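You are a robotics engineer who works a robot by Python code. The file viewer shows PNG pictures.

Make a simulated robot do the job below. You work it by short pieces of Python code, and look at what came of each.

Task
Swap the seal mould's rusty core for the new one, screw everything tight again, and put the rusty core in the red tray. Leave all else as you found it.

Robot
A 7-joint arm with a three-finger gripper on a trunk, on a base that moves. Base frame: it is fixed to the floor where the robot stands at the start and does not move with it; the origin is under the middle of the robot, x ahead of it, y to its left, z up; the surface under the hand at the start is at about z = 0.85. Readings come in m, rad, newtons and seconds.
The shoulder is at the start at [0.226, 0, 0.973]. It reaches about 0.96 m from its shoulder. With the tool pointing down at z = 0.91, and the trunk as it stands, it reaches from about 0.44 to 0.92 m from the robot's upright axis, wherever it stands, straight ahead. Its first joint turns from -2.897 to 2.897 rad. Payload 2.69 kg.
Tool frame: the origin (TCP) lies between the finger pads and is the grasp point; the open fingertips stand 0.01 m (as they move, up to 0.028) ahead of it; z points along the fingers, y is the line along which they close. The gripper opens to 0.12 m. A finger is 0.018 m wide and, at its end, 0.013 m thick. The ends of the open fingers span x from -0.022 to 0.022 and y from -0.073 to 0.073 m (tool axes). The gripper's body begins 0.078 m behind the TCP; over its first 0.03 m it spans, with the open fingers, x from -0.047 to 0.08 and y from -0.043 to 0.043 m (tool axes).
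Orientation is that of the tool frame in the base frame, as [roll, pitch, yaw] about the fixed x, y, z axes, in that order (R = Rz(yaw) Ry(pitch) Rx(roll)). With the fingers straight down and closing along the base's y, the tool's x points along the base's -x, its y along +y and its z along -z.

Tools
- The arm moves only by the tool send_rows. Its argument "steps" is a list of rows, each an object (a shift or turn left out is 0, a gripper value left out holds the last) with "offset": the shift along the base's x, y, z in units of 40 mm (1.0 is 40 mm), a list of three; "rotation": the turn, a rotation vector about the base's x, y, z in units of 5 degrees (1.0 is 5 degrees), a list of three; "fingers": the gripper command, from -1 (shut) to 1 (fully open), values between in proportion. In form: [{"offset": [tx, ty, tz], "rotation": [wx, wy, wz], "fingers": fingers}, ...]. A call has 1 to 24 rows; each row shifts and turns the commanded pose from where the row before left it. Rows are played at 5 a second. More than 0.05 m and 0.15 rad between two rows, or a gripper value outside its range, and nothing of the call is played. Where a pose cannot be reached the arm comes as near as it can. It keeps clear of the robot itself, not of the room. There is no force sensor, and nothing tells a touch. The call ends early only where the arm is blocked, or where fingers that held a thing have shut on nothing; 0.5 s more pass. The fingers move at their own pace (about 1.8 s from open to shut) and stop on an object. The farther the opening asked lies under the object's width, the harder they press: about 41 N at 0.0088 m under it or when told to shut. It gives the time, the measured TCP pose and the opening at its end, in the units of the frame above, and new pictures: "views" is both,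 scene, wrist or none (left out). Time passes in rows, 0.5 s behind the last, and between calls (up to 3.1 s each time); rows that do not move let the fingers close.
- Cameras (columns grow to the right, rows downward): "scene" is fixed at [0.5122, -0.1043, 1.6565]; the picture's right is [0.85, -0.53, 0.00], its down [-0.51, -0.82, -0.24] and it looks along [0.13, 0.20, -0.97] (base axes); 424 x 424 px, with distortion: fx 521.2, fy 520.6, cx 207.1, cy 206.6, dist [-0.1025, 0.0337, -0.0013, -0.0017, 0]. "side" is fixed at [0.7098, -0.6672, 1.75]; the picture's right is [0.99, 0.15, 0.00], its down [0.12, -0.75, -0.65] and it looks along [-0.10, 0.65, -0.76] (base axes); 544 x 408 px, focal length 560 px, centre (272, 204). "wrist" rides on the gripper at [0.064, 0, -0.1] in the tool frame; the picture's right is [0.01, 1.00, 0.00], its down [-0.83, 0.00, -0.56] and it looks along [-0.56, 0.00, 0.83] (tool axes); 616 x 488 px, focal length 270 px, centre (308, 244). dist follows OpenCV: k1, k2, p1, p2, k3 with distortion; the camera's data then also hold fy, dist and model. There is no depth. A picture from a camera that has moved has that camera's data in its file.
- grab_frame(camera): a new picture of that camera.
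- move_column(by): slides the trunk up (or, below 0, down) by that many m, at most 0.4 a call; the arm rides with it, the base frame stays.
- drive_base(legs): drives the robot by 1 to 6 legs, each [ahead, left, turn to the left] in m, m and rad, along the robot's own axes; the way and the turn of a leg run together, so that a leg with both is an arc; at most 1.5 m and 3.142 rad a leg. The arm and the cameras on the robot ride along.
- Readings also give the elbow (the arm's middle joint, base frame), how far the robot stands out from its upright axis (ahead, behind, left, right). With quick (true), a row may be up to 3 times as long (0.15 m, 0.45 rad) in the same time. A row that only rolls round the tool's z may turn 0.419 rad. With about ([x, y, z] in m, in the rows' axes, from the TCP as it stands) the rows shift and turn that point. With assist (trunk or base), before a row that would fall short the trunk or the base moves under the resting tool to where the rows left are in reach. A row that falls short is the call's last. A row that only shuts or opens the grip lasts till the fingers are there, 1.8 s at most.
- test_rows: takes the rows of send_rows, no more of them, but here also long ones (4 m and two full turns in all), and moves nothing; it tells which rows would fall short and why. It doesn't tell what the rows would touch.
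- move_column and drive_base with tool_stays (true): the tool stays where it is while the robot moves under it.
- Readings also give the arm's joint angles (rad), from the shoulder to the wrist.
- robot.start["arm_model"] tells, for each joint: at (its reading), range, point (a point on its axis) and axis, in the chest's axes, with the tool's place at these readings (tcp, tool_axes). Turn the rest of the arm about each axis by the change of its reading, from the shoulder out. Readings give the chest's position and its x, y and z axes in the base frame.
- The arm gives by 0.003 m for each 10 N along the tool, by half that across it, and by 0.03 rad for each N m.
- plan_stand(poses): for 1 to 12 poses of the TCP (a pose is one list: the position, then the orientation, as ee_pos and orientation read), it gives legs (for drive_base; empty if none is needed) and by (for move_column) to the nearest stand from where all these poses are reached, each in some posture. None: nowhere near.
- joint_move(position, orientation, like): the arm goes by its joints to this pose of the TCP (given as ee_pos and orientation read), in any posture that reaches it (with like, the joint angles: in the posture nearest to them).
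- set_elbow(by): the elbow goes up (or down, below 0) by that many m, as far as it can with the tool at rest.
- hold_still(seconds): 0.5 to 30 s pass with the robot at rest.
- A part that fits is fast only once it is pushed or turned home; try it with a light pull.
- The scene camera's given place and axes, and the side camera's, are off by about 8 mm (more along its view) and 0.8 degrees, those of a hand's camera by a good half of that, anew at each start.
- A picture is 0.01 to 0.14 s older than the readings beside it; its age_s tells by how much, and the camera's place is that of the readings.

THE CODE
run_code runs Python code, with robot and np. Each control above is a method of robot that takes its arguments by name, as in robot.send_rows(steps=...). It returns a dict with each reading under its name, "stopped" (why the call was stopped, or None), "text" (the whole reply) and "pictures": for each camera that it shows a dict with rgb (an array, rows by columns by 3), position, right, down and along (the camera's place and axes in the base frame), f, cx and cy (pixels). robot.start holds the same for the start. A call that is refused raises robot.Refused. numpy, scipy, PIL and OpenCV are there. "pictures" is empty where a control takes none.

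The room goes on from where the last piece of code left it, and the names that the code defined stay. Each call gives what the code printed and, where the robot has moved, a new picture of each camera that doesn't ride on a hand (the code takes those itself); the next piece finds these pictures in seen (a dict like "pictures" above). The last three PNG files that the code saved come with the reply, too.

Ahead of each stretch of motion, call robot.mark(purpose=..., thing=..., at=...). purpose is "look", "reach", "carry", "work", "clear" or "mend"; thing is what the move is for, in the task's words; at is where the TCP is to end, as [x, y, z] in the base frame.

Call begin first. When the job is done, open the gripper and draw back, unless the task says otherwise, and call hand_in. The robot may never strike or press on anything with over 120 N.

Request:
begin()

```text
The code runs in /workdir/runs/start0.
time_s: 0.0
ee_pos: [0.4936, 0.0564, 1.0091]
orientation: [-3.141, 0.0, -3.141]
width: 0.12
joint angles: [-1.429, 1.888, 0.846, 2.213, 0.85, 1.894, 2.114]
elbow: [0.2999, 0.3284, 1.1067]
trunk travel left (down, up): [-0.55, 0.063]
robot x, y, heading: [0.0018, -0.0004, 0.004]
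stands out: [0.544, 0.306, 0.399, 0.306]
chest position: [0.1262, -0.0008, 0.9717]
chest axes: [[1.0, 0.0, 0.0], [0.0, 1.0, 0.0], [0.0, 0.0, 1.0]]
at 0 s; pictures: scene, side
```

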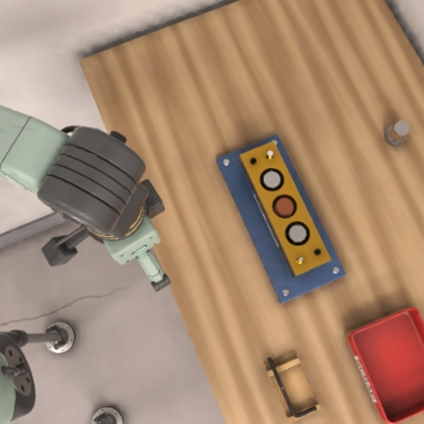

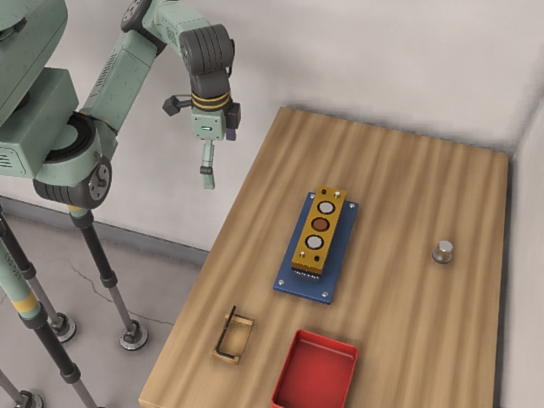

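```python
import cv2, json
from PIL import Image
print(robot.start.keys())
print(robot.start['text'])
print(robot.start['arm_model'])
for k,v in robot.start['pictures'].items():
    print(k,{a:b for a,b in v.items() if a!='rgb'}, v['rgb'].shape)
def crop(rgb,x0,y0,x1,y1,s,name):
    im=cv2.resize(rgb[y0:y1,x0:x1],None,fx=s,fy=s,interpolation=cv2.INTER_CUBIC)
    Image.fromarray(im).save(name)
P=robot.start['pictures']
crop(P['scene']['rgb'],200,120,360,320,6,'a.png')
crop(P['side']['rgb'],255,170,385,320,7,'b.png')
w=robot.grab_frame(camera='wrist')
print(w.keys()); print(w['text'])
W=w['pictures']['wrist']
print({a:b for a,b in W.items() if a!='rgb'})
crop(W['rgb'],0,0,616,488,2,'c.png')
```

```text
dict_keys(['stopped', 'text', 'time_s', 'ee_pos', 'orientation', 'width', 'joint angles', 'elbow', 'trunk travel left (down, up)', 'robot x, y, heading', 'stands out', 'chest position', 'chest axes', 'pictures', 'arm_model'])
time_s: 0.0
ee_pos: [0.4936, 0.0564, 1.0091]
orientation: [-3.141, 0.0, -3.141]
width: 0.12
joint angles: [-1.429, 1.888, 0.846, 2.213, 0.85, 1.894, 2.114]
elbow: [0.2999, 0.3284, 1.1067]
trunk travel left (down, up): [-0.55, 0.063]
robot x, y, heading: [0.0018, -0.0004, 0.004]
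stands out: [0.544, 0.306, 0.399, 0.306]
chest position: [0.1262, -0.0008, 0.9717]
chest axes: [[1.0, 0.0, 0.0], [0.0, 1.0, 0.0], [0.0, 0.0, 1.0]]
{'at': [-1.42977, 1.88775, 0.84666, 2.21325, 0.8491, 1.89351, 2.11412], 'range': [[-2.86234, 2.86234], [-1.15192, 2.16421], [-2.56563, 2.56563], [0.03491, 2.56563], [-2.86234, 2.86234], [-2.00713, 2.00713], [-3.00197, 3.00197]], 'point': [[0.1, 0.0, 0.1], [0.1, 0.0, 0.0], [0.1144, 0.1016, 0.0337], [0.1732, 0.3277, 0.1344], [0.2486, 0.2543, 0.1931], [0.3687, 0.0556, 0.2707], [0.3687, 0.0556, 0.2007]], 'axis': [[0.0, 0.0, -1.0], [0.9901, -0.1405, 0.0], [0.1335, 0.9408, 0.3117], [0.6887, 0.1381, -0.7118], [0.4906, -0.8116, 0.3172], [0.8557, 0.5174, 0.0002], [0.0002, 0.0, -1.0]], 'slides': [False, False, False, False, False, False, False], 'tcp': [0.3687, 0.0556, 0.0353], 'tool_axes': [[-1.0, -0.0005, -0.0002], [-0.0005, 1.0, 0.0], [0.0002, 0.0, -1.0]]}
scene {'position': array([ 0.5122, -0.1043,  1.6565]), 'right': array([ 0.85  , -0.5268,  0.    ]), 'down': array([-0.5112, -0.8249, -0.2412]), 'along': array([ 0.1271,  0.205 , -0.9705]), 'f': 521.2, 'cx': 207.1, 'cy': 206.6, 'fy': 520.6, 'dist': array([-0.1025,  0.0337, -0.0013, -0.0017,  0.    ]), 'model': 'radial', 'age_s': 0.056} (424, 424, 3)
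wrist {'position': array([0.4316, 0.0564, 1.1081]), 'right': array([-4.2e-03,  1.0e+00, -6.0e-04]), 'down': array([0.831 , 0.0038, 0.5563]), 'along': array([ 0.5563,  0.0018, -0.831 ]), 'f': 269.9, 'cx': 308.0, 'cy': 244.0, 'age_s': 0.023} (488, 616, 3)
side {'position': array([ 0.7098, -0.6672,  1.75  ]), 'right': array([0.9883, 0.1526, 0.    ]), 'down': array([ 0.1153, -0.7469, -0.6549]), 'along': array([-0.0999,  0.6472, -0.7557]), 'f': 560.5, 'cx': 272.0, 'cy': 204.0, 'age_s': 0.094} (408, 544, 3)
dict_keys(['stopped', 'text', 'taken', 'pictures'])
taken
{'position': array([0.4316, 0.0564, 1.1081]), 'right': array([-4.2e-03,  1.0e+00, -6.0e-04]), 'down': array([0.831 , 0.0038, 0.5563]), 'along': array([ 0.5563,  0.0018, -0.831 ]), 'f': 269.9, 'cx': 308.0, 'cy': 244.0, 'age_s': 0.023}
at 0 s; pictures: a.png, b.png, c.png
```

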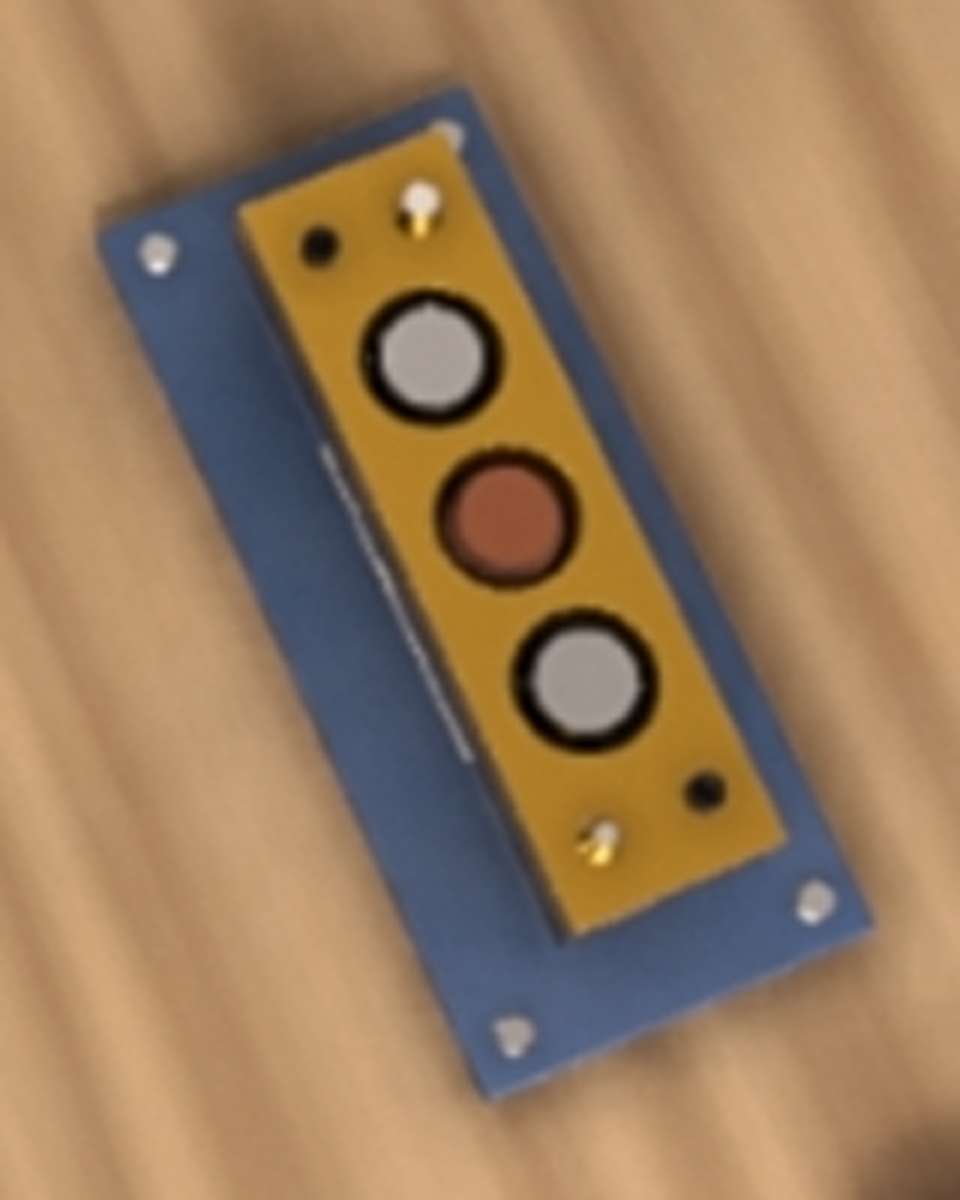

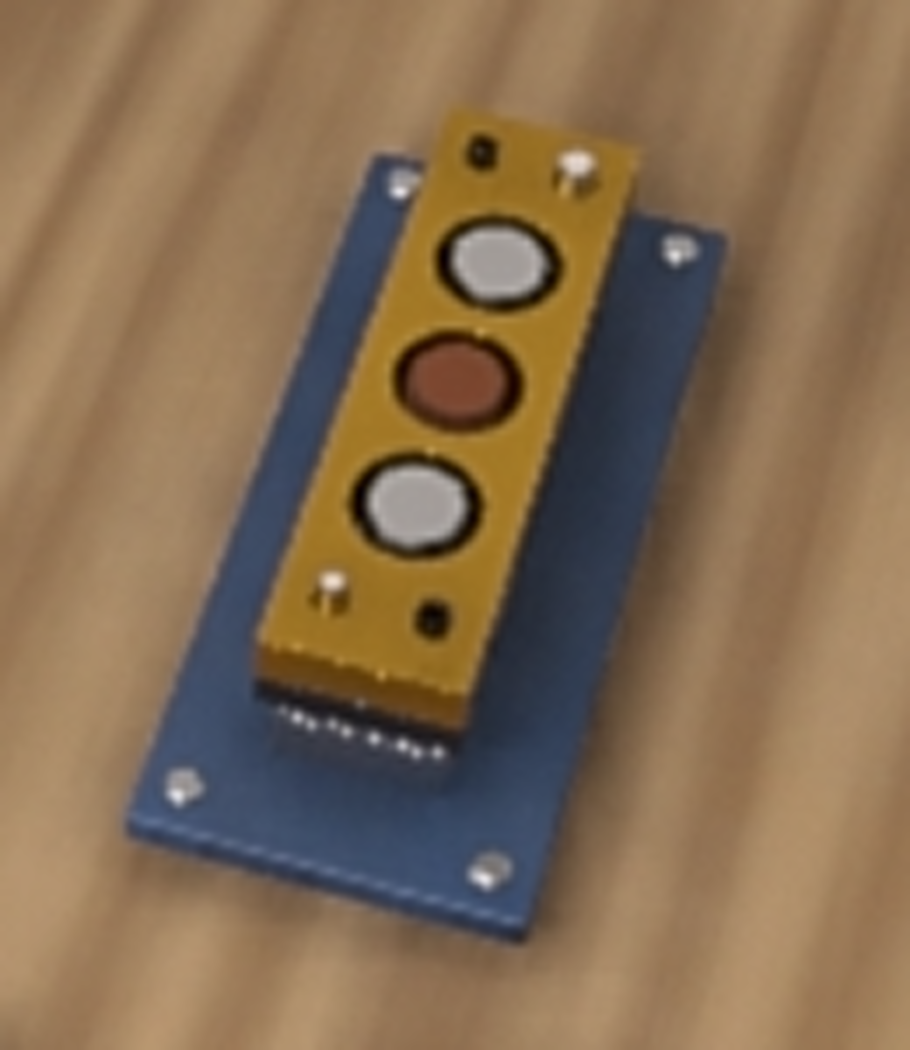

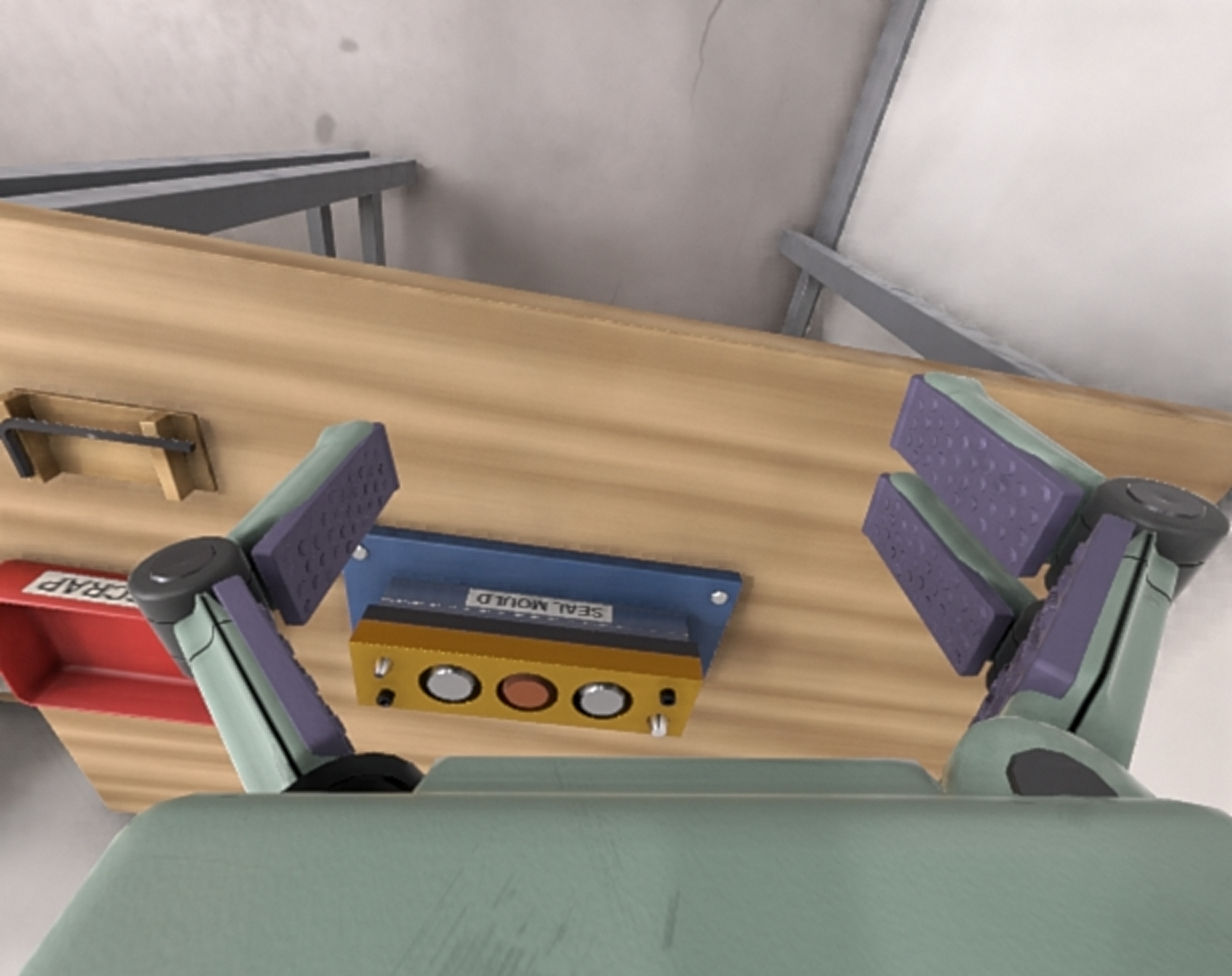

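```python
def grab(cam,n=6):
    ims=[]
    for i in range(n):
        p=robot.grab_frame(camera=cam)['pictures'][cam]
        ims.append(p['rgb'].astype(np.float32))
    q=dict(p); q['rgb']=np.clip(np.mean(ims,0)+.5,0,255).astype(np.uint8); q['f32']=np.mean(ims,0); q['sd']=np.std(ims,0).mean()
    return q
S0=grab('scene');D0=grab('side');W0=grab('wrist')
print(S0['sd'],D0['sd'],W0['sd'])
def up(rgb,x0,y0,x1,y1,s):
    return cv2.resize(rgb[y0:y1,x0:x1],None,fx=s,fy=s,interpolation=cv2.INTER_LANCZOS4)
def save(im,name): Image.fromarray(im).save(name)
save(up(W0['rgb'],160,250,385,385,6),'a.png')
save(np.hstack([up(S0['rgb'],250,340,334,424,8),up(D0['rgb'],195,295,279,379,8)]),'b.png')
save(np.hstack([up(S0['rgb'],374,108,424,158,12),up(D0['rgb'],418,228,468,278,12)]),'c.png')
```

```text
0.693994 0.6636284 5.829539
at 0 s; pictures: a.png, b.png, c.png
```

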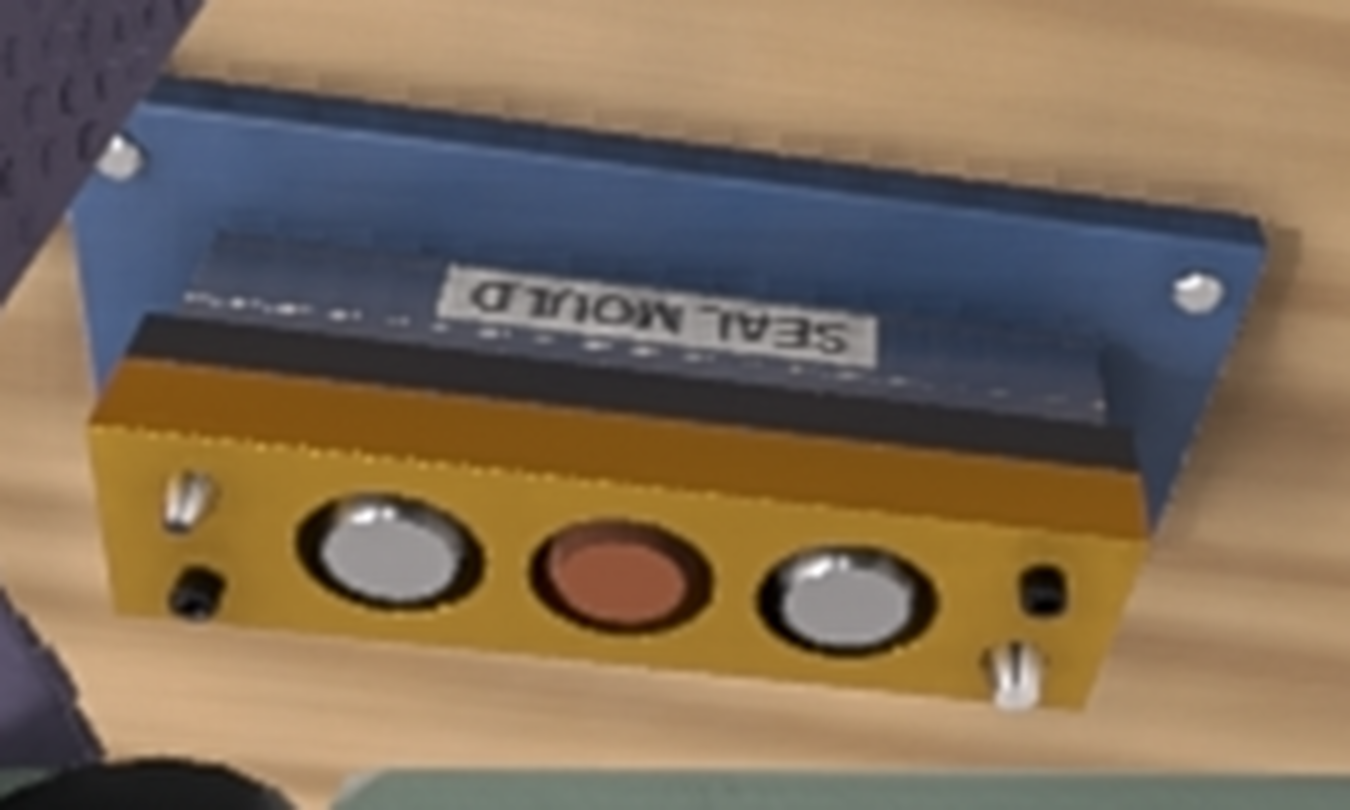

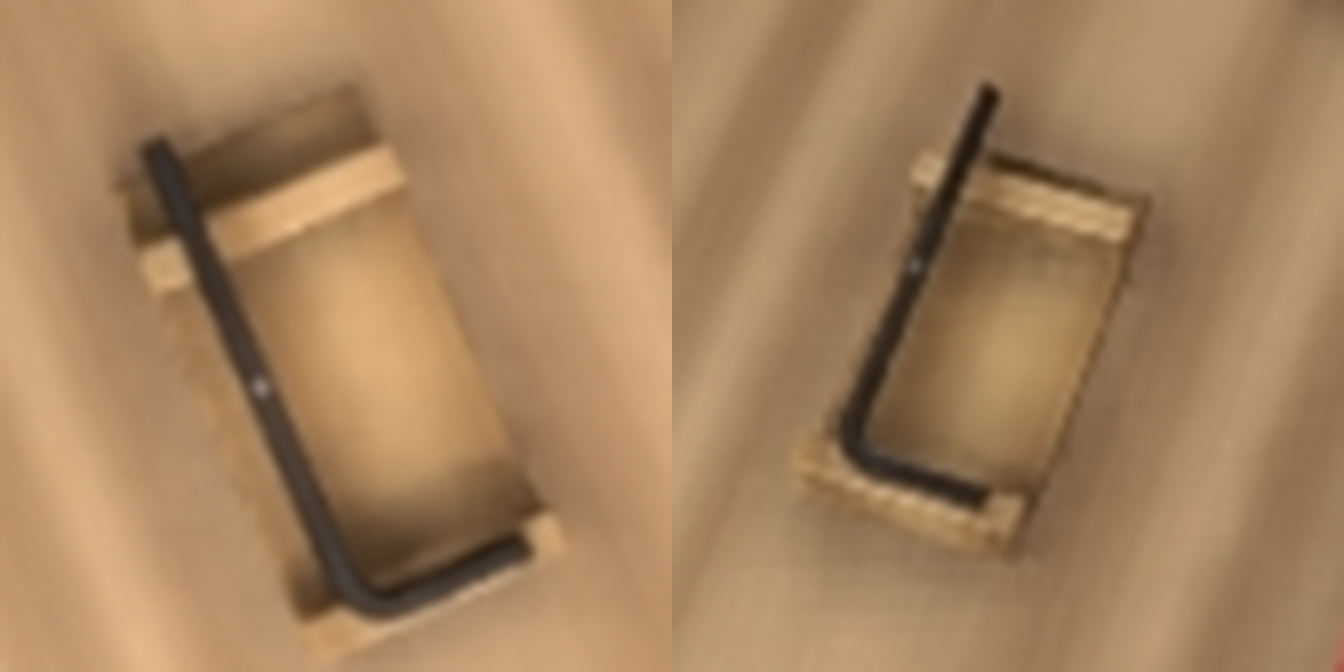

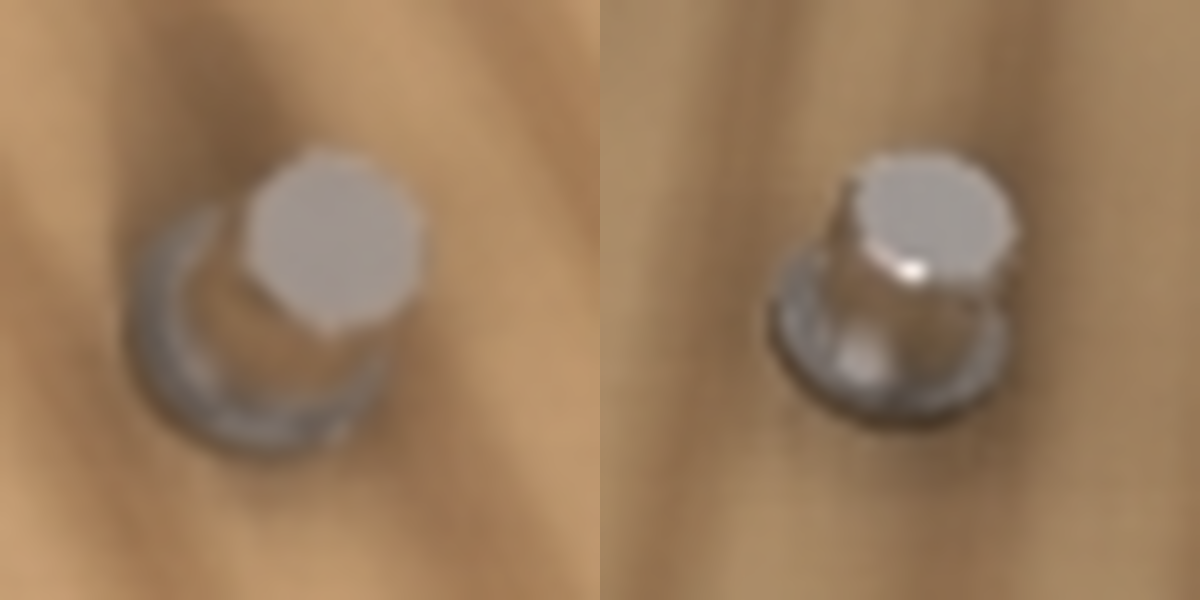

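```python
from scipy.spatial.transform import Rotation as Rot
from scipy.optimize import least_squares
def camR(c): 
    M=np.array([c['right'],c['down'],c['along']]).T
    u,s,vt=np.linalg.svd(M); return u@vt
def proj(c,X):
    X=np.atleast_2d(X); R=camR(c); p=(X-c['position'])@R
    x=p[:,0]/p[:,2]; y=p[:,1]/p[:,2]
    if 'dist' in c:
        k1,k2,p1,p2,k3=c['dist']; r2=x*x+y*y; d=1+k1*r2+k2*r2*r2+k3*r2**3
        x,y=x*d+2*p1*x*y+p2*(r2+2*x*x), y*d+p1*(r2+2*y*y)+2*p2*x*y
    return np.stack([c['f']*x+c['cx'],c.get('fy',c['f'])*y+c['cy']],1)
def ray(c,uv):
    K=np.array([[c['f'],0,c['cx']],[0,c.get('fy',c['f']),c['cy']],[0,0,1]])
    p=cv2.undistortPoints(np.array([[uv]],float),K,np.array(c.get('dist',np.zeros(5))))[0,0]
    d=camR(c)@np.array([p[0],p[1],1]); return d/np.linalg.norm(d)
def atz(c,uv,z):
    d=ray(c,uv); return c['position']+d*(z-c['position'][2])/d[2]
def tri(obs):
    A=np.zeros((3,3));b=np.zeros(3)
    for c,uv in obs:
        d=ray(c,uv);M=np.eye(3)-np.outer(d,d);A+=M;b+=M@c['position']
    X=np.linalg.solve(A,b)
    r=least_squares(lambda X:np.concatenate([proj(c,X)[0]-uv for c,uv in obs]),X)
    return r.x,np.round(r.fun,2)
def un(x0,y0,s): return lambda u,v:np.array([x0+(u+.5)/s-.5,y0+(v+.5)/s-.5])
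sc=un(200,120,6); sd=un(255,170,7); wr=un(160,250,6)
np.set_printoptions(precision=4,suppress=True,linewidth=160)
F={
'screwL':[sc(320,244),sd(482,148),wr(1044,597)],
'screwR':[sc(706,791),sd(433,614),wr(193,600)],
'pinL':[sc(421,198),sd(577,160),wr(1016,698)],
'pinR':[sc(604,832),sd(332,580),wr(180,520)],
'coreL':[sc(432,357),sd(499,263),wr(847,605)],
'coreM':[sc(510,517),sd(458,381),wr(617,581)],
'coreR':[sc(586,680),sd(416,505),wr(386,556)],
'bNL':[sc(158,253),sd(402,183),wr(1197,293)],
'bFL':[sc(447,135),sd(679,247),None],
'bNR':[sc(514,1035),sd(183,786),wr(118,160)],
'bFR':[sc(815,901),sd(489,869),None],
'yNL':[sc(239,210),sd(453,102),wr(1146,541)],
'yFL':[sc(440,127),sd(640,149),wr(1084,711)],
'yNR':[sc(577,937),sd(257,641),wr(89,425)],
'yFR':[sc(788,838),sd(469,696),wr(116,612)],
}
for k,v in F.items():
    o=[(c,uv) for c,uv in zip([S0,D0,W0],v) if uv is not None]
    print(k,*tri(o), tri(o[:2])[0])
save(up(W0['rgb'],0,180,130,260,10),'a.png')
save(up(S0['rgb'],0,0,424,424,3),'b.png')
save(up(D0['rgb'],0,0,544,408,3),'c.png')
```

```text
screwL [0.7004 0.0834 0.9217] [-4.88 -3.14  1.57  3.57 -2.51  1.08] [0.697  0.0691 0.9474]
screwR [ 0.7049 -0.079   0.9194] [-5.52 -4.25  2.73  4.54 -3.11  0.8 ] [ 0.7002 -0.0892  0.9471]
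pinL [0.7273 0.0792 0.9255] [-4.81 -3.01  1.59  3.71 -2.43  1.18] [0.7231 0.0653 0.951 ]
pinR [ 0.6782 -0.0741  0.9215] [-5.51 -4.41  2.77  4.67 -3.05  0.7 ] [ 0.6742 -0.0846  0.9498]
coreL [0.7094 0.0457 0.9171] [-4.93 -3.53  1.82  3.52 -2.87  0.88] [0.7055 0.0323 0.9426]
coreM [0.703  0.0018 0.9165] [-5.2  -3.61  2.23  3.93 -2.85  0.92] [ 0.699  -0.0105  0.9432]
coreR [ 0.6964 -0.0415  0.9158] [-5.25 -3.86  2.45  4.17 -2.9   0.83] [ 0.6924 -0.0525  0.9426]
bNL [0.6764 0.1177 0.8666] [-4.72 -2.96  1.22  2.79 -2.67  1.08] [0.6744 0.1025 0.8922]
bFL [0.7562 0.0904 0.8917] [-0.08  0.13  0.18 -0.08] [0.7562 0.0904 0.8917]
bNR [ 0.6445 -0.1019  0.8607] [-5.2  -5.29  2.94  4.06 -3.84  0.01] [ 0.6411 -0.1127  0.8906]
bFR [ 0.7222 -0.1253  0.8909] [-0.44  0.61  0.85 -0.29] [ 0.7222 -0.1253  0.8909]
yNL [0.6893 0.1025 0.9177] [-4.64 -3.13  0.95  3.89 -2.21  1.26] [0.6865 0.0877 0.9441]
yFL [0.7445 0.0942 0.9176] [-4.57 -2.93  1.42  3.33 -2.5   1.12] [0.7402 0.0804 0.9417]
yNR [ 0.6614 -0.0901  0.9132] [-5.41 -5.59  3.04  4.61 -3.74  0.06] [ 0.6572 -0.1012  0.9426]
yFR [ 0.7166 -0.099   0.9141] [-5.56 -4.15  2.83  4.47 -3.13  0.84] [ 0.7117 -0.1084  0.9414]
at 0 s; pictures: a.png, b.png, c.png
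```

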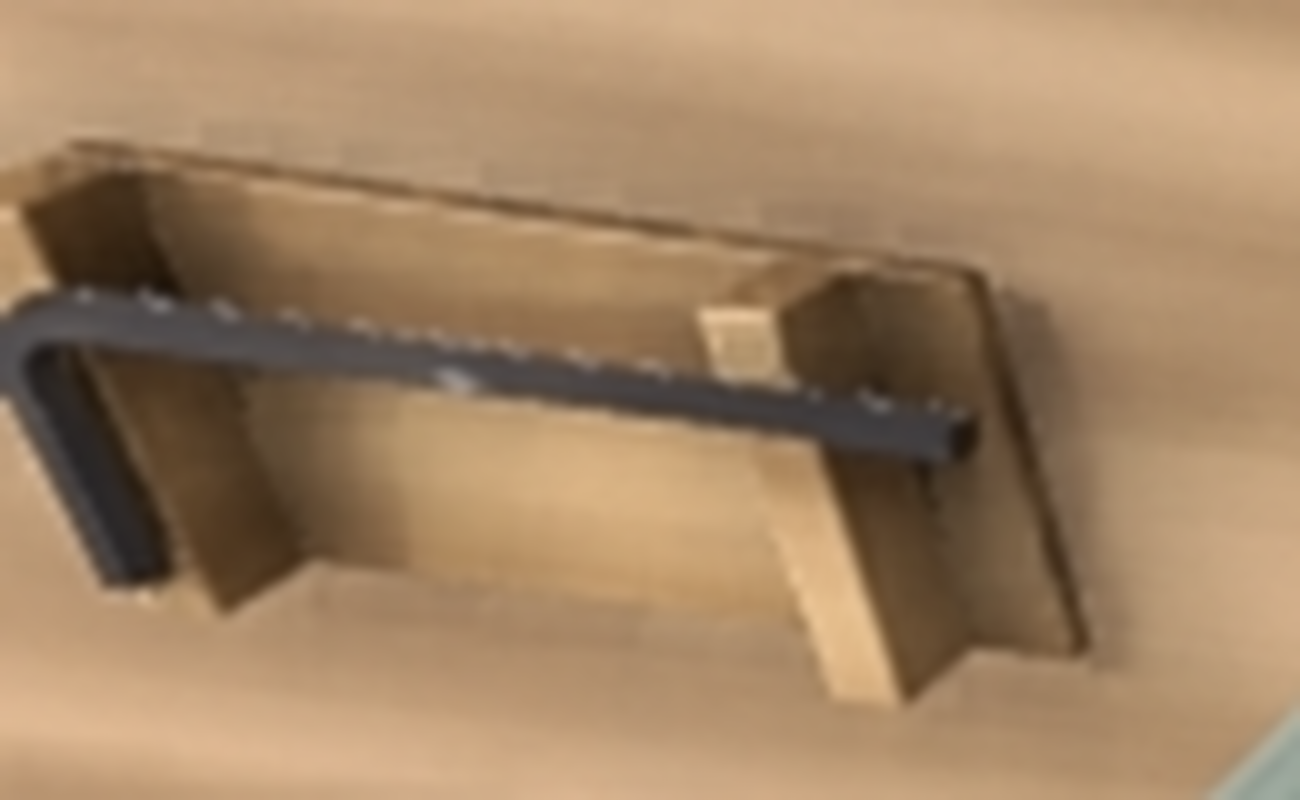

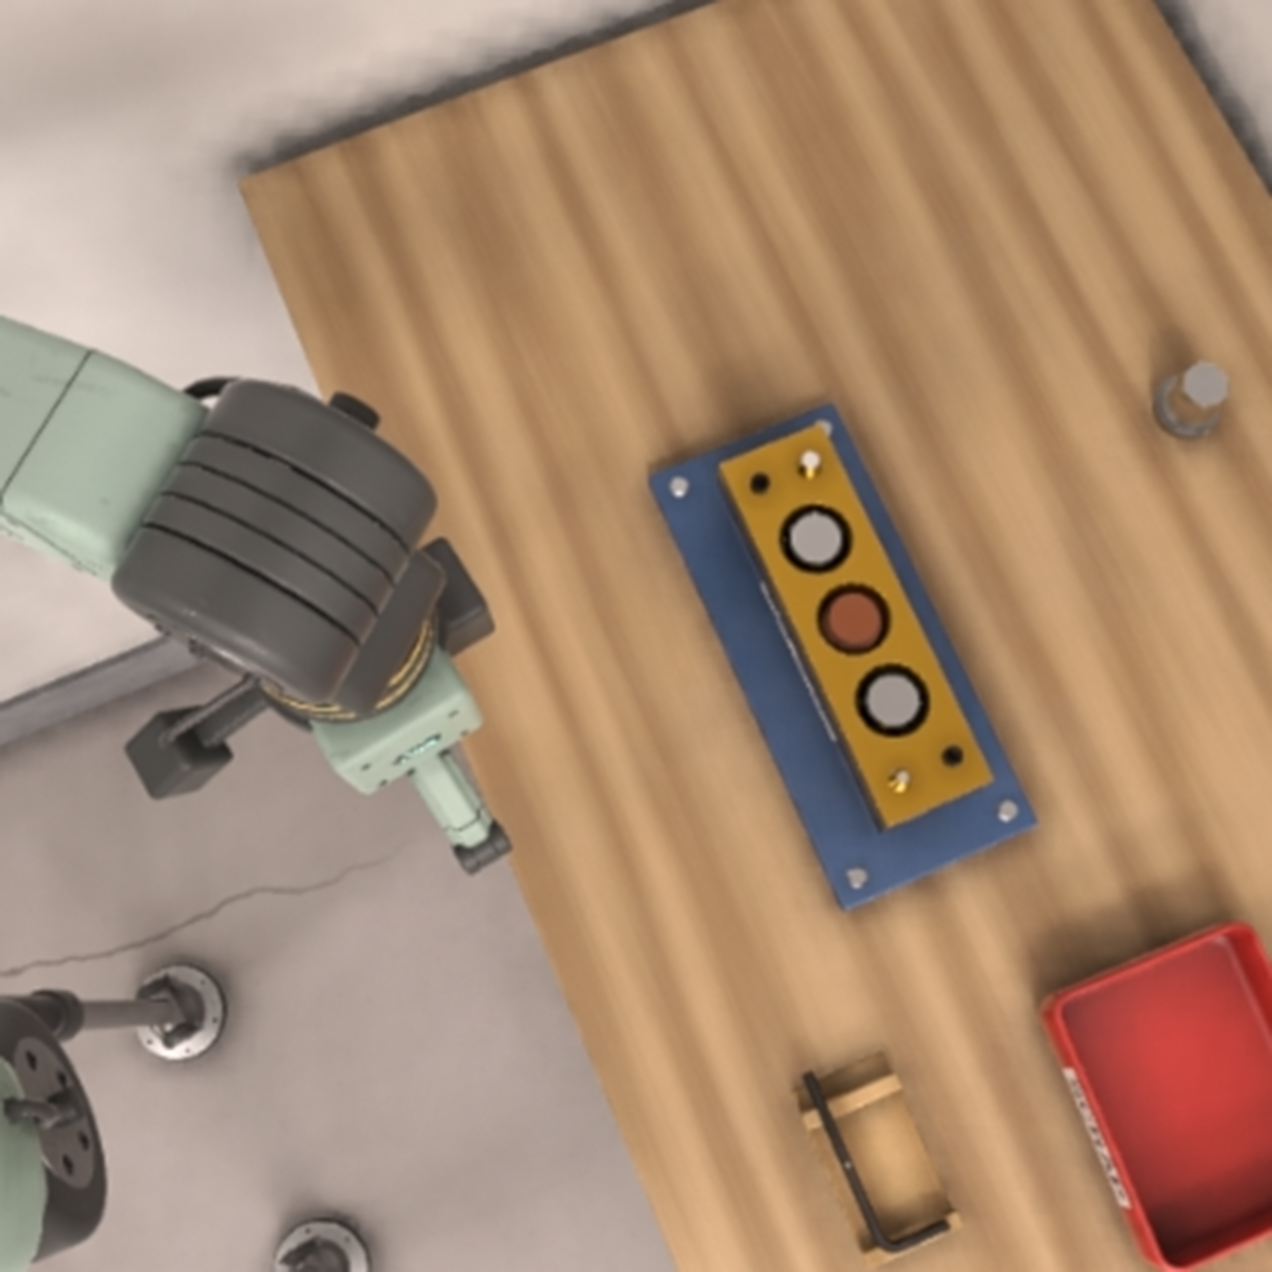

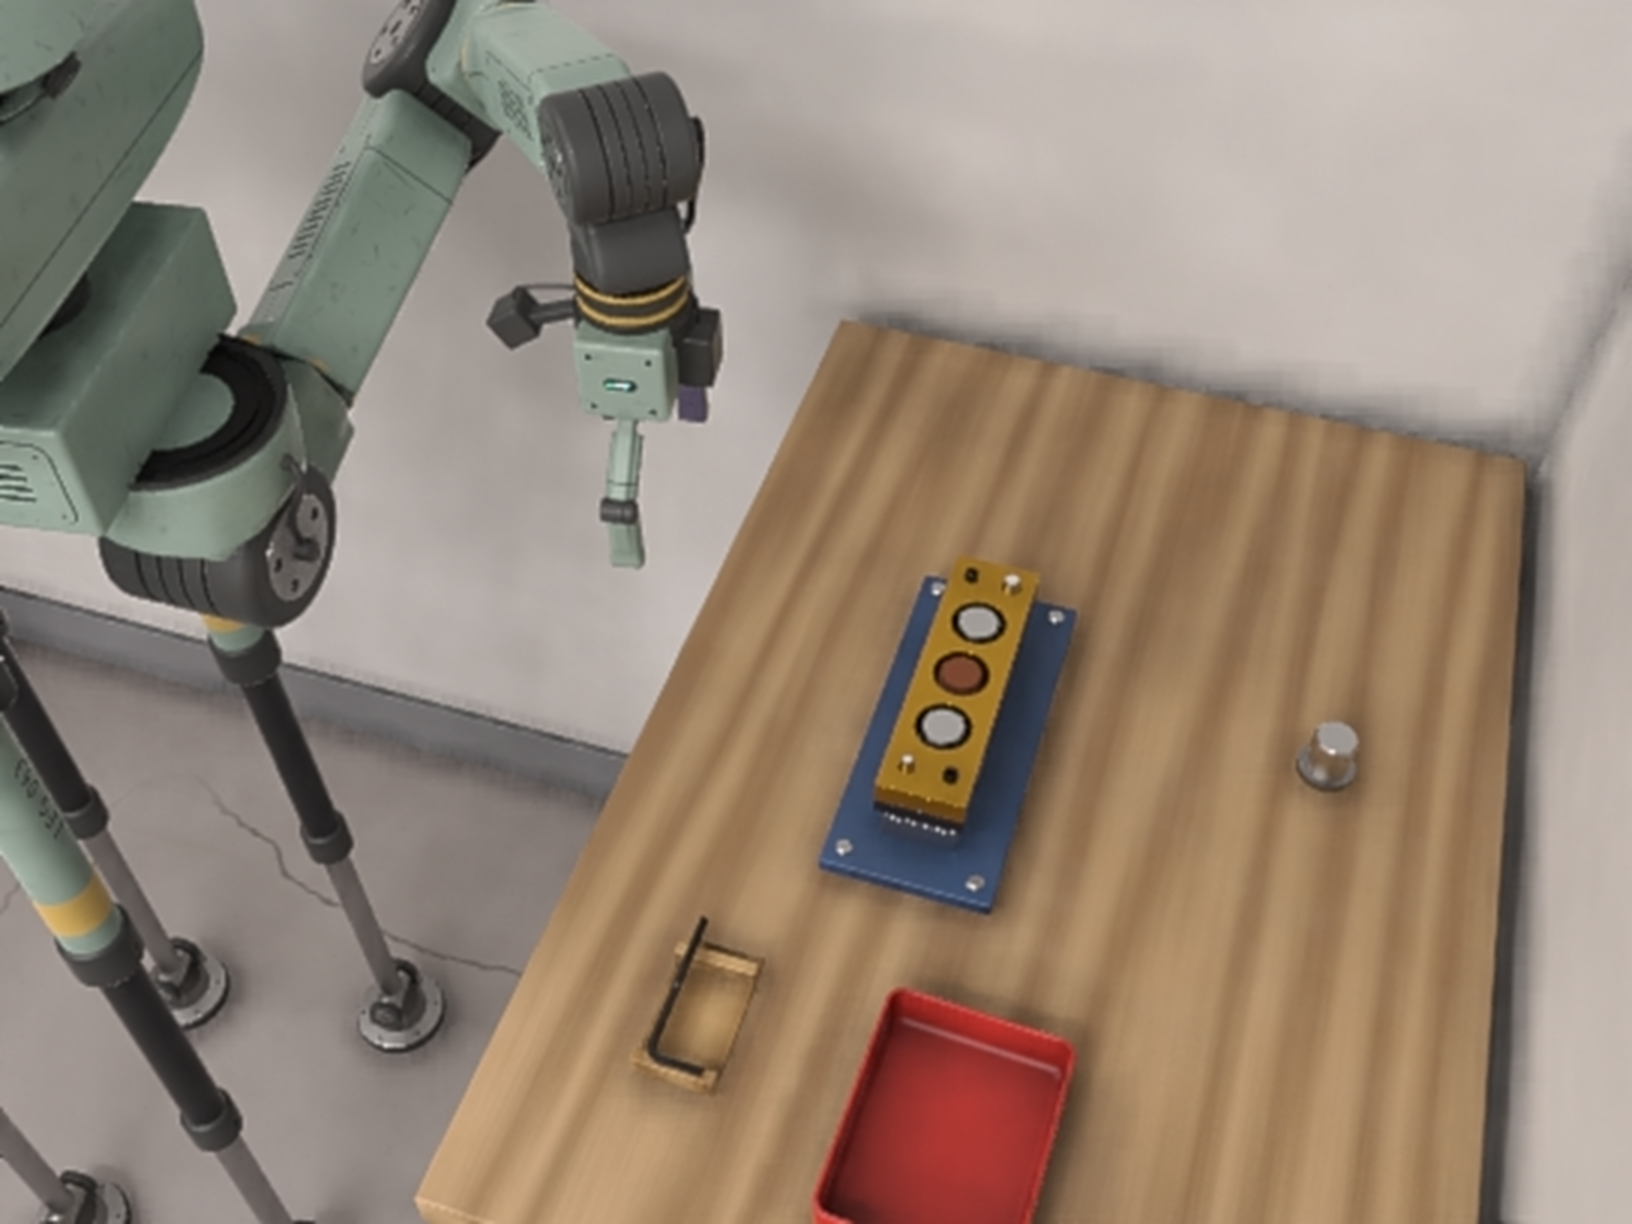

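```python
W0=grab('wrist',16)
ks=un(250,340,8); kd=lambda u,v:un(195,295,8)(u-672,v); kw=un(0,180,10)
s3=un(0,0,3); w2=un(0,0,2)
F.update({
'keydot':[ks(261,386),kd(916,266),kw(457,379)],
'keyend':[ks(153,143),kd(991,88),kw(962,436)],
'keytip':[ks(529,546),kd(988,497),kw(137,582)],
'rail1FL':[ks(389,142),kd(1134,211),kw(903,706)],
'rail1FR':[ks(405,181),kd(1124,241),kw(835,700)],
'rail1NL':[ks(137,256),kd(922,152),kw(772,312)],
'rail1NR':[ks(155,294),kd(911,180),kw(697,309)],
'rail2FL':[ks(550,510),kd(1028,495),kw(225,613)],
'standFL':[ks(357,88),kd(1152,200),kw(1088,652)],
'tabNL':[s3(240,178),s3(841,321),None],
'newtop':[un(374,108,12)(336,240),un(418,228,12)(935-600,215),None],
})
def pert(c,p):
    q=dict(c); R=Rot.from_rotvec(p[3:]).as_matrix()@camR(c)
    q['position']=c['position']+p[:3]; q['right'],q['down'],q['along']=R.T; return q
names=list(F)
X0=np.array([tri([(c,uv) for c,uv in zip([S0,D0,W0],F[k]) if uv is not None])[0] for k in names])
def res(p):
    cs=[pert(c,p[6*i:6*i+6]) for i,c in enumerate([S0,D0,W0])]
    X=p[18:].reshape(-1,3); r=[]
    for j,c in enumerate(cs):
        uv=proj(c,X)
        for i,k in enumerate(names):
            if F[k][j] is not None: r+=list((uv[i]-F[k][j])/0.35)
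    r+=list(p[0:3]/.006)+list(p[3:6]/.01)+list(p[6:9]/.006)+list(p[9:12]/.01)+list(p[12:15]/.003)+list(p[15:18]/.005)
    Z={k:X[i,2] for i,k in enumerate(names)}
    for g in (['yNL','yFL','yNR','yFR'],['bNL','bFL','bNR','bFR'],['coreL','coreM','coreR'],['screwL','screwR'],['rail1FL','rail1FR','rail1NL','rail1NR','rail2FL'],['tabNL','standFL']):
        z=np.array([Z[k] for k in g]); r+=list((z-z.mean())/(.0003 if g[0]!='tabNL' else .002))
    r.append((Z['tabNL']-.85)/.004)
    return np.array(r)
sol=least_squares(res,np.r_[np.zeros(18),X0.ravel()],loss='soft_l1')
print(sol.x[:18].reshape(3,6),sol.cost)
X=dict(zip(names,sol.x[18:].reshape(-1,3)))
for k in names: print(k,X[k])
S1,D1,W1=[pert(c,sol.x[6*i:6*i+6]) for i,c in enumerate([S0,D0,W0])]
zt=0.85
print('table NR',atz(D1,s3(417,1197),zt),'FL',atz(D1,s3(1524,462),zt))
print('edge',atz(S1,s3(677,1271),zt),atz(S1,s3(511,860),zt))
print('tray',[atz(D1,s3(*p),zt+.04) for p in [(895,988),(1077,1043),(815,1205)]])
print('tray',[atz(S1,s3(*p),zt+.04) for p in [(1041,1003),(1248,920),(1165,1272)]])
save(up(W0['rgb'],0,0,616,488,2),'a.png')
```

```text
[[ 0.0011  0.0035 -0.0045  0.0138  0.0011 -0.0062]
 [ 0.0003 -0.0046 -0.0027  0.0011 -0.0055 -0.005 ]
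 [-0.0003  0.0002  0.0051 -0.0017  0.0031  0.0032]] 20.84275168330972
screwL [0.7048 0.0876 0.9209]
screwR [ 0.7069 -0.0763  0.9211]
pinL [0.7318 0.0834 0.9248]
pinR [ 0.68   -0.0715  0.9236]
coreL [0.7133 0.0494 0.9168]
coreM [0.7062 0.005  0.9169]
coreR [ 0.6989 -0.0387  0.9169]
bNL [0.6821 0.1237 0.8621]
bFL [0.7665 0.1106 0.8622]
bNR [ 0.6463 -0.0991  0.8621]
bFR [ 0.7296 -0.1127  0.8621]
yNL [0.6942 0.1071 0.916 ]
yFL [0.7496 0.099  0.9161]
yNR [ 0.6629 -0.0874  0.9159]
yFR [ 0.7184 -0.0962  0.916 ]
keydot [ 0.5638 -0.2121  0.8687]
keyend [ 0.5713 -0.1652  0.8664]
keytip [ 0.5895 -0.2617  0.8671]
rail1FL [ 0.608  -0.1892  0.8636]
rail1FR [ 0.607  -0.1966  0.8636]
rail1NL [ 0.5583 -0.1812  0.8635]
rail1NR [ 0.5577 -0.1885  0.8636]
rail2FL [ 0.5963 -0.2591  0.8636]
standFL [ 0.6101 -0.1785  0.8491]
tabNL [0.5725 0.4244 0.8478]
newtop [0.9491 0.0161 0.8836]
table NR [ 0.4477 -0.3491  0.85  ] FL [1.1145 0.3331 0.85  ]
edge [ 0.4674 -0.2119  0.85  ] [0.5033 0.0027 0.85  ]
tray [array([ 0.6901, -0.2068,  0.89  ]), array([ 0.7936, -0.2252,  0.89  ]), array([ 0.6639, -0.3367,  0.89  ])]
tray [array([ 0.6824, -0.1971,  0.89  ]), array([ 0.7915, -0.2207,  0.89  ]), array([ 0.6605, -0.3308,  0.89  ])]
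at 0 s; pictures: a.png
```

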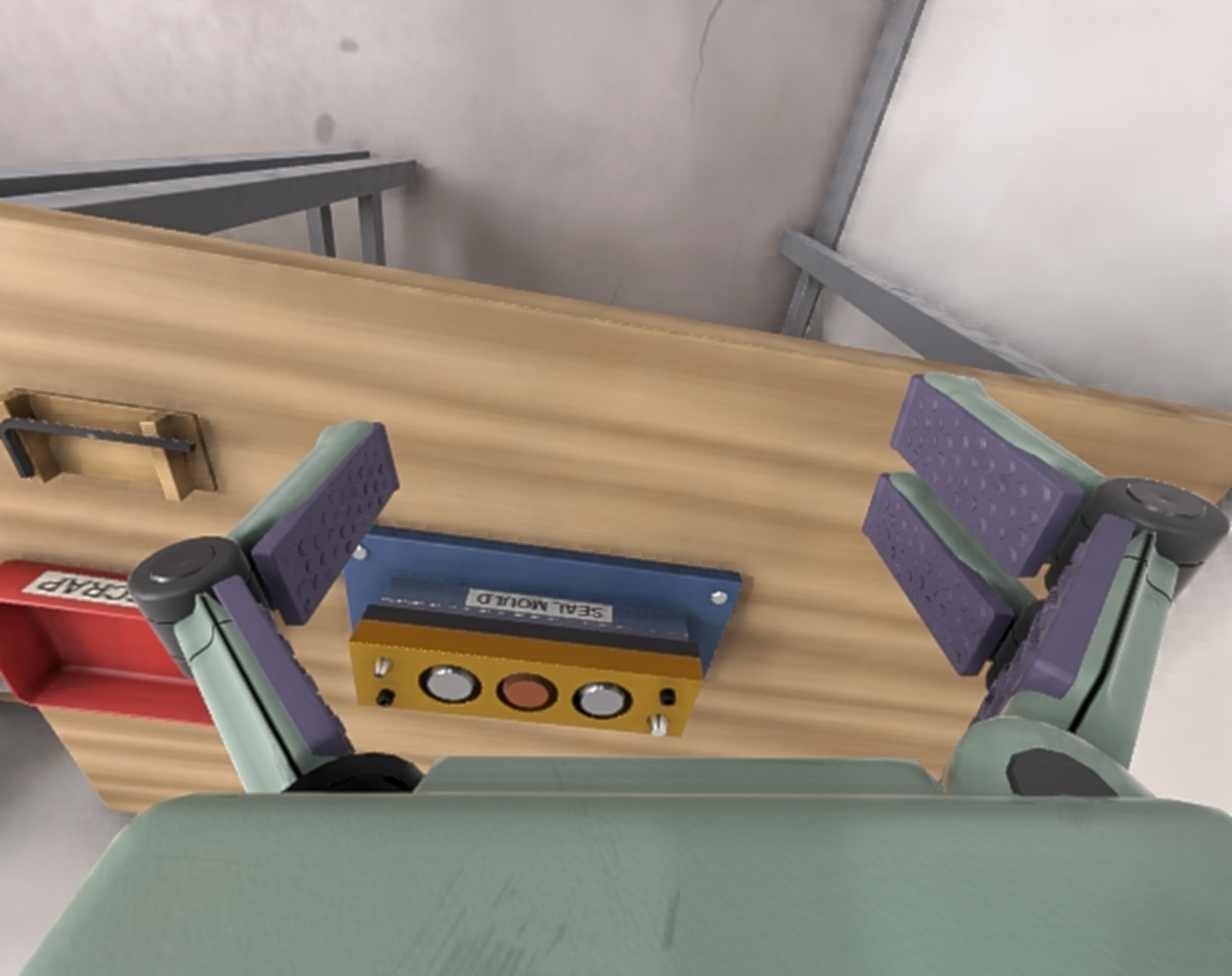

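```python
from scipy.spatial.transform import Slerp
from scipy.interpolate import CubicSpline, PchipInterpolator
def Rz(a): return Rot.from_euler('z',a,degrees=True).as_matrix()
def Rv(v): return Rot.from_rotvec(v).as_matrix()
def rv(R): return Rot.from_matrix(R).as_rotvec()
def Reul(o): return Rot.from_euler('xyz',o).as_matrix()
def eul(R): return Rot.from_matrix(R).as_euler('xyz')
def Rdown(head): # tool pointing down, tool x at this heading (deg)
    return Rz(head)@np.diag([1.,-1,-1])
def Rx(a): return Rot.from_euler('x',a,degrees=True).as_matrix()
def Ry(a): return Rot.from_euler('y',a,degrees=True).as_matrix()
CMD={'p':np.array(robot.start['ee_pos'],float),'R':Rdown(180),'w':0.12}
LOG=[]; LAST=robot.start
def rows_of(poses,start=None):
    s=start or CMD; p,R=s['p'],s['R']; rows=[]
    for q,Q,w in poses:
        r={'offset':[float(x) for x in (q-p)/.04],'rotation':[float(x) for x in np.degrees(rv(Q@R.T))/5]}
        if w is not None: r['fingers']=float(np.clip(w/.06-1,-1,1))
        rows.append(r); p,R=q,Q
    return rows
def play(poses,quiet=False,**kw):
    global LAST
    n=len(poses); k=int(np.ceil(n/24)); sz=int(np.ceil(n/k))
    for i in range(0,n,sz):
        ch=poses[i:i+sz]
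        r=robot.send_rows(steps=rows_of(ch),**kw); LAST=r
        CMD['p'],CMD['R']=ch[-1][0].copy(),ch[-1][1].copy()
        for c in ch:
            if c[2] is not None: CMD['w']=c[2]
        LOG.append((dict(CMD),{a:b for a,b in r.items() if a!='pictures'}))
        if r['stopped'] or 'short' in r['text']:
            print('STOPPED',r['text']); raise RuntimeError('stopped')
    if not quiet: status()
    return r
def status():
    r=LAST
    print('t',r['time_s'],'pos',r['ee_pos'],'dp mm',np.round((np.array(r['ee_pos'])-CMD['p'])*1e3,1),'dR deg',np.round(np.degrees(rv(Reul(r['orientation'])@CMD['R'].T)),2),'w',r['width'],'q',r['joint angles'],'chest',r['chest position'])
def path(wps,v=0.15,om=0.6,start=None,nmin=2,w=None):
    # smooth path through waypoints [(p,R)], eased at both ends
    s=start or CMD
    Ps=np.array([s['p']]+[np.array(a[0],float) for a in wps]); Rs=[s['R']]+[a[1] for a in wps]
    d=[max(np.linalg.norm(Ps[i+1]-Ps[i])/v,np.linalg.norm(rv(Rs[i+1]@Rs[i].T))/om,1e-4) for i in range(len(wps))]
    T=np.r_[0,np.cumsum(d)]
    fp=PchipInterpolator(T,Ps); fr=Slerp(T,Rot.from_matrix(np.array(Rs)))
    n=max(nmin,int(np.ceil(T[-1]/.2))+1)
    while True:
        wt=np.ones(n); 
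        if n>=3: wt[0]=wt[-1]=.5
        ts=np.minimum(np.cumsum(wt)/wt.sum()*T[-1],T[-1])
        out=[(fp(t),fr(t).as_matrix(),w) for t in ts]
        rr=rows_of(out,s)
        if max(np.linalg.norm(r['offset']) for r in rr)*.04<.049 and max(np.linalg.norm(r['rotation']) for r in rr)*5<8.5: return out
        n+=1
def test(poses,step=1):
    ps=poses[step-1::step]
    if ps[-1] is not poses[-1]: ps=ps+[poses[-1]]
    print(robot.test_rows(steps=rows_of(ps))['text'])
VIEWS=[]
def snap(tag,n=12):
    c=grab('wrist',n); c['tag']=tag; c['cmd']=dict(CMD); c['p']=np.array(LAST['ee_pos']); c['R']=Reul(LAST['orientation']); c['w']=LAST['width']; c['q']=LAST['joint angles']
    VIEWS.append(c); print('view',len(VIEWS)-1,tag,'cam in tool',c['R'].T@(c['position']-c['p'])); return c
V0=snap('start',16)
ang=-9.14
U=Rz(ang)@np.array([0,1.,0]); Vv=Rz(ang)@np.array([1.,0,0]); Z=np.array([0,0,1.])
RG1=Rdown(270+ang)@Rx(30)
print(RG1)
K0=np.array([0.5566,-0.2564,0.867])
pg=K0+0.031*U-RG1[:,2]*0.02
pre=pg-RG1[:,2]*0.06
mid=(np.array([0.555,-0.075,0.995]),Slerp([0,1],Rot.from_matrix([CMD['R'],RG1]))(.5).as_matrix())
pp=path([mid,(pre,RG1)]); print(len(pp),pre); test(pp)
```

```text
view 0 start cam in tool [ 0.062 -0.    -0.099]
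[[-0.1588 -0.855   0.4937]
 [-0.9873  0.1376 -0.0794]
 [ 0.     -0.5    -0.866 ]]
14 [ 0.522  -0.2194  0.9363]
every row is in reach
at 0 s; pictures: scene, side
```

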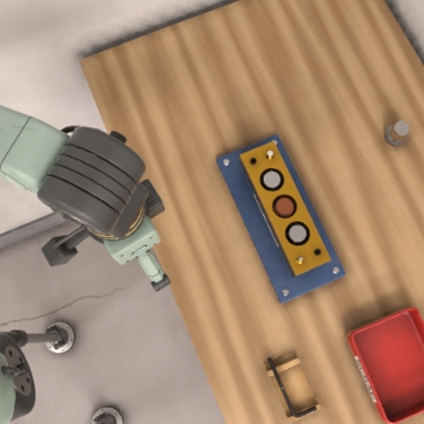

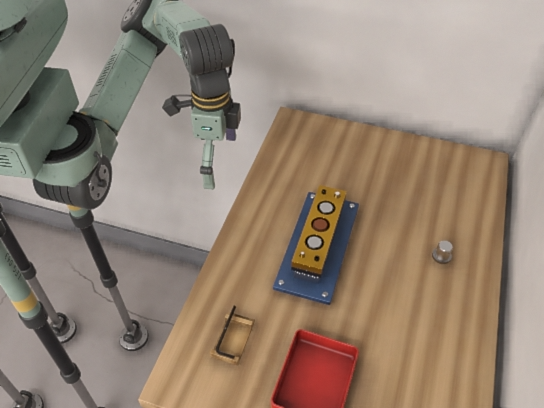

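```python
robot.mark(purpose='reach',thing='hex key',at=[float(x) for x in pg])
play([(p,R,0.085) for p,R,_ in pp[:7]])
V1=snap('way1')
play([(p,R,0.03) for p,R,_ in pp[7:]])
V2=snap('prekey')
save(up(V1['rgb'],0,0,616,488,2),'a.png');save(up(V2['rgb'],0,0,616,488,2),'b.png')
print(LAST['text'])
```

```text
t 1.9 pos [0.5558, -0.074, 0.9943] dp mm [ 0.8  1.  -0.7] dR deg [ 0.12 -0.21  0.11] w 0.0848 q [-1.15, 1.951, 0.918, 2.26, 1.054, 1.576, 1.152] chest [0.1262, -0.0008, 0.9714]
view 1 way1 cam in tool [ 0.0644 -0.0012 -0.0998]
t 3.8 pos [0.523, -0.2206, 0.9353] dp mm [ 1.  -1.2 -1. ] dR deg [ 0.3   0.07 -0.1 ] w 0.0301 q [-0.527, 1.944, 1.101, 2.426, 1.489, 1.702, -0.222] chest [0.1263, -0.0004, 0.9733]
view 2 prekey cam in tool [ 0.0631 -0.0017 -0.0996]
time_s: 3.8
ee_pos: [0.523, -0.2206, 0.9353]
orientation: [-2.62, 0.005, -1.732]
width: 0.0301
joint angles: [-0.527, 1.944, 1.101, 2.426, 1.489, 1.702, -0.222]
elbow: [0.5255, 0.1368, 1.1251]
joints allow a turn about the tool's z of: [3.142, -2.793]
trunk travel left (down, up): [-0.55, 0.063]
robot x, y, heading: [0.0018, -0.0004, 0.004]
stands out: [0.604, 0.306, 0.306, 0.306]
chest position: [0.1263, -0.0004, 0.9733]
chest axes: [[1.0, 0.0001, 0.0001], [-0.0001, 1.0, -0.0001], [-0.0001, 0.0001, 1.0]]
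at 4 s; pictures: scene, side, a.png, b.png
```

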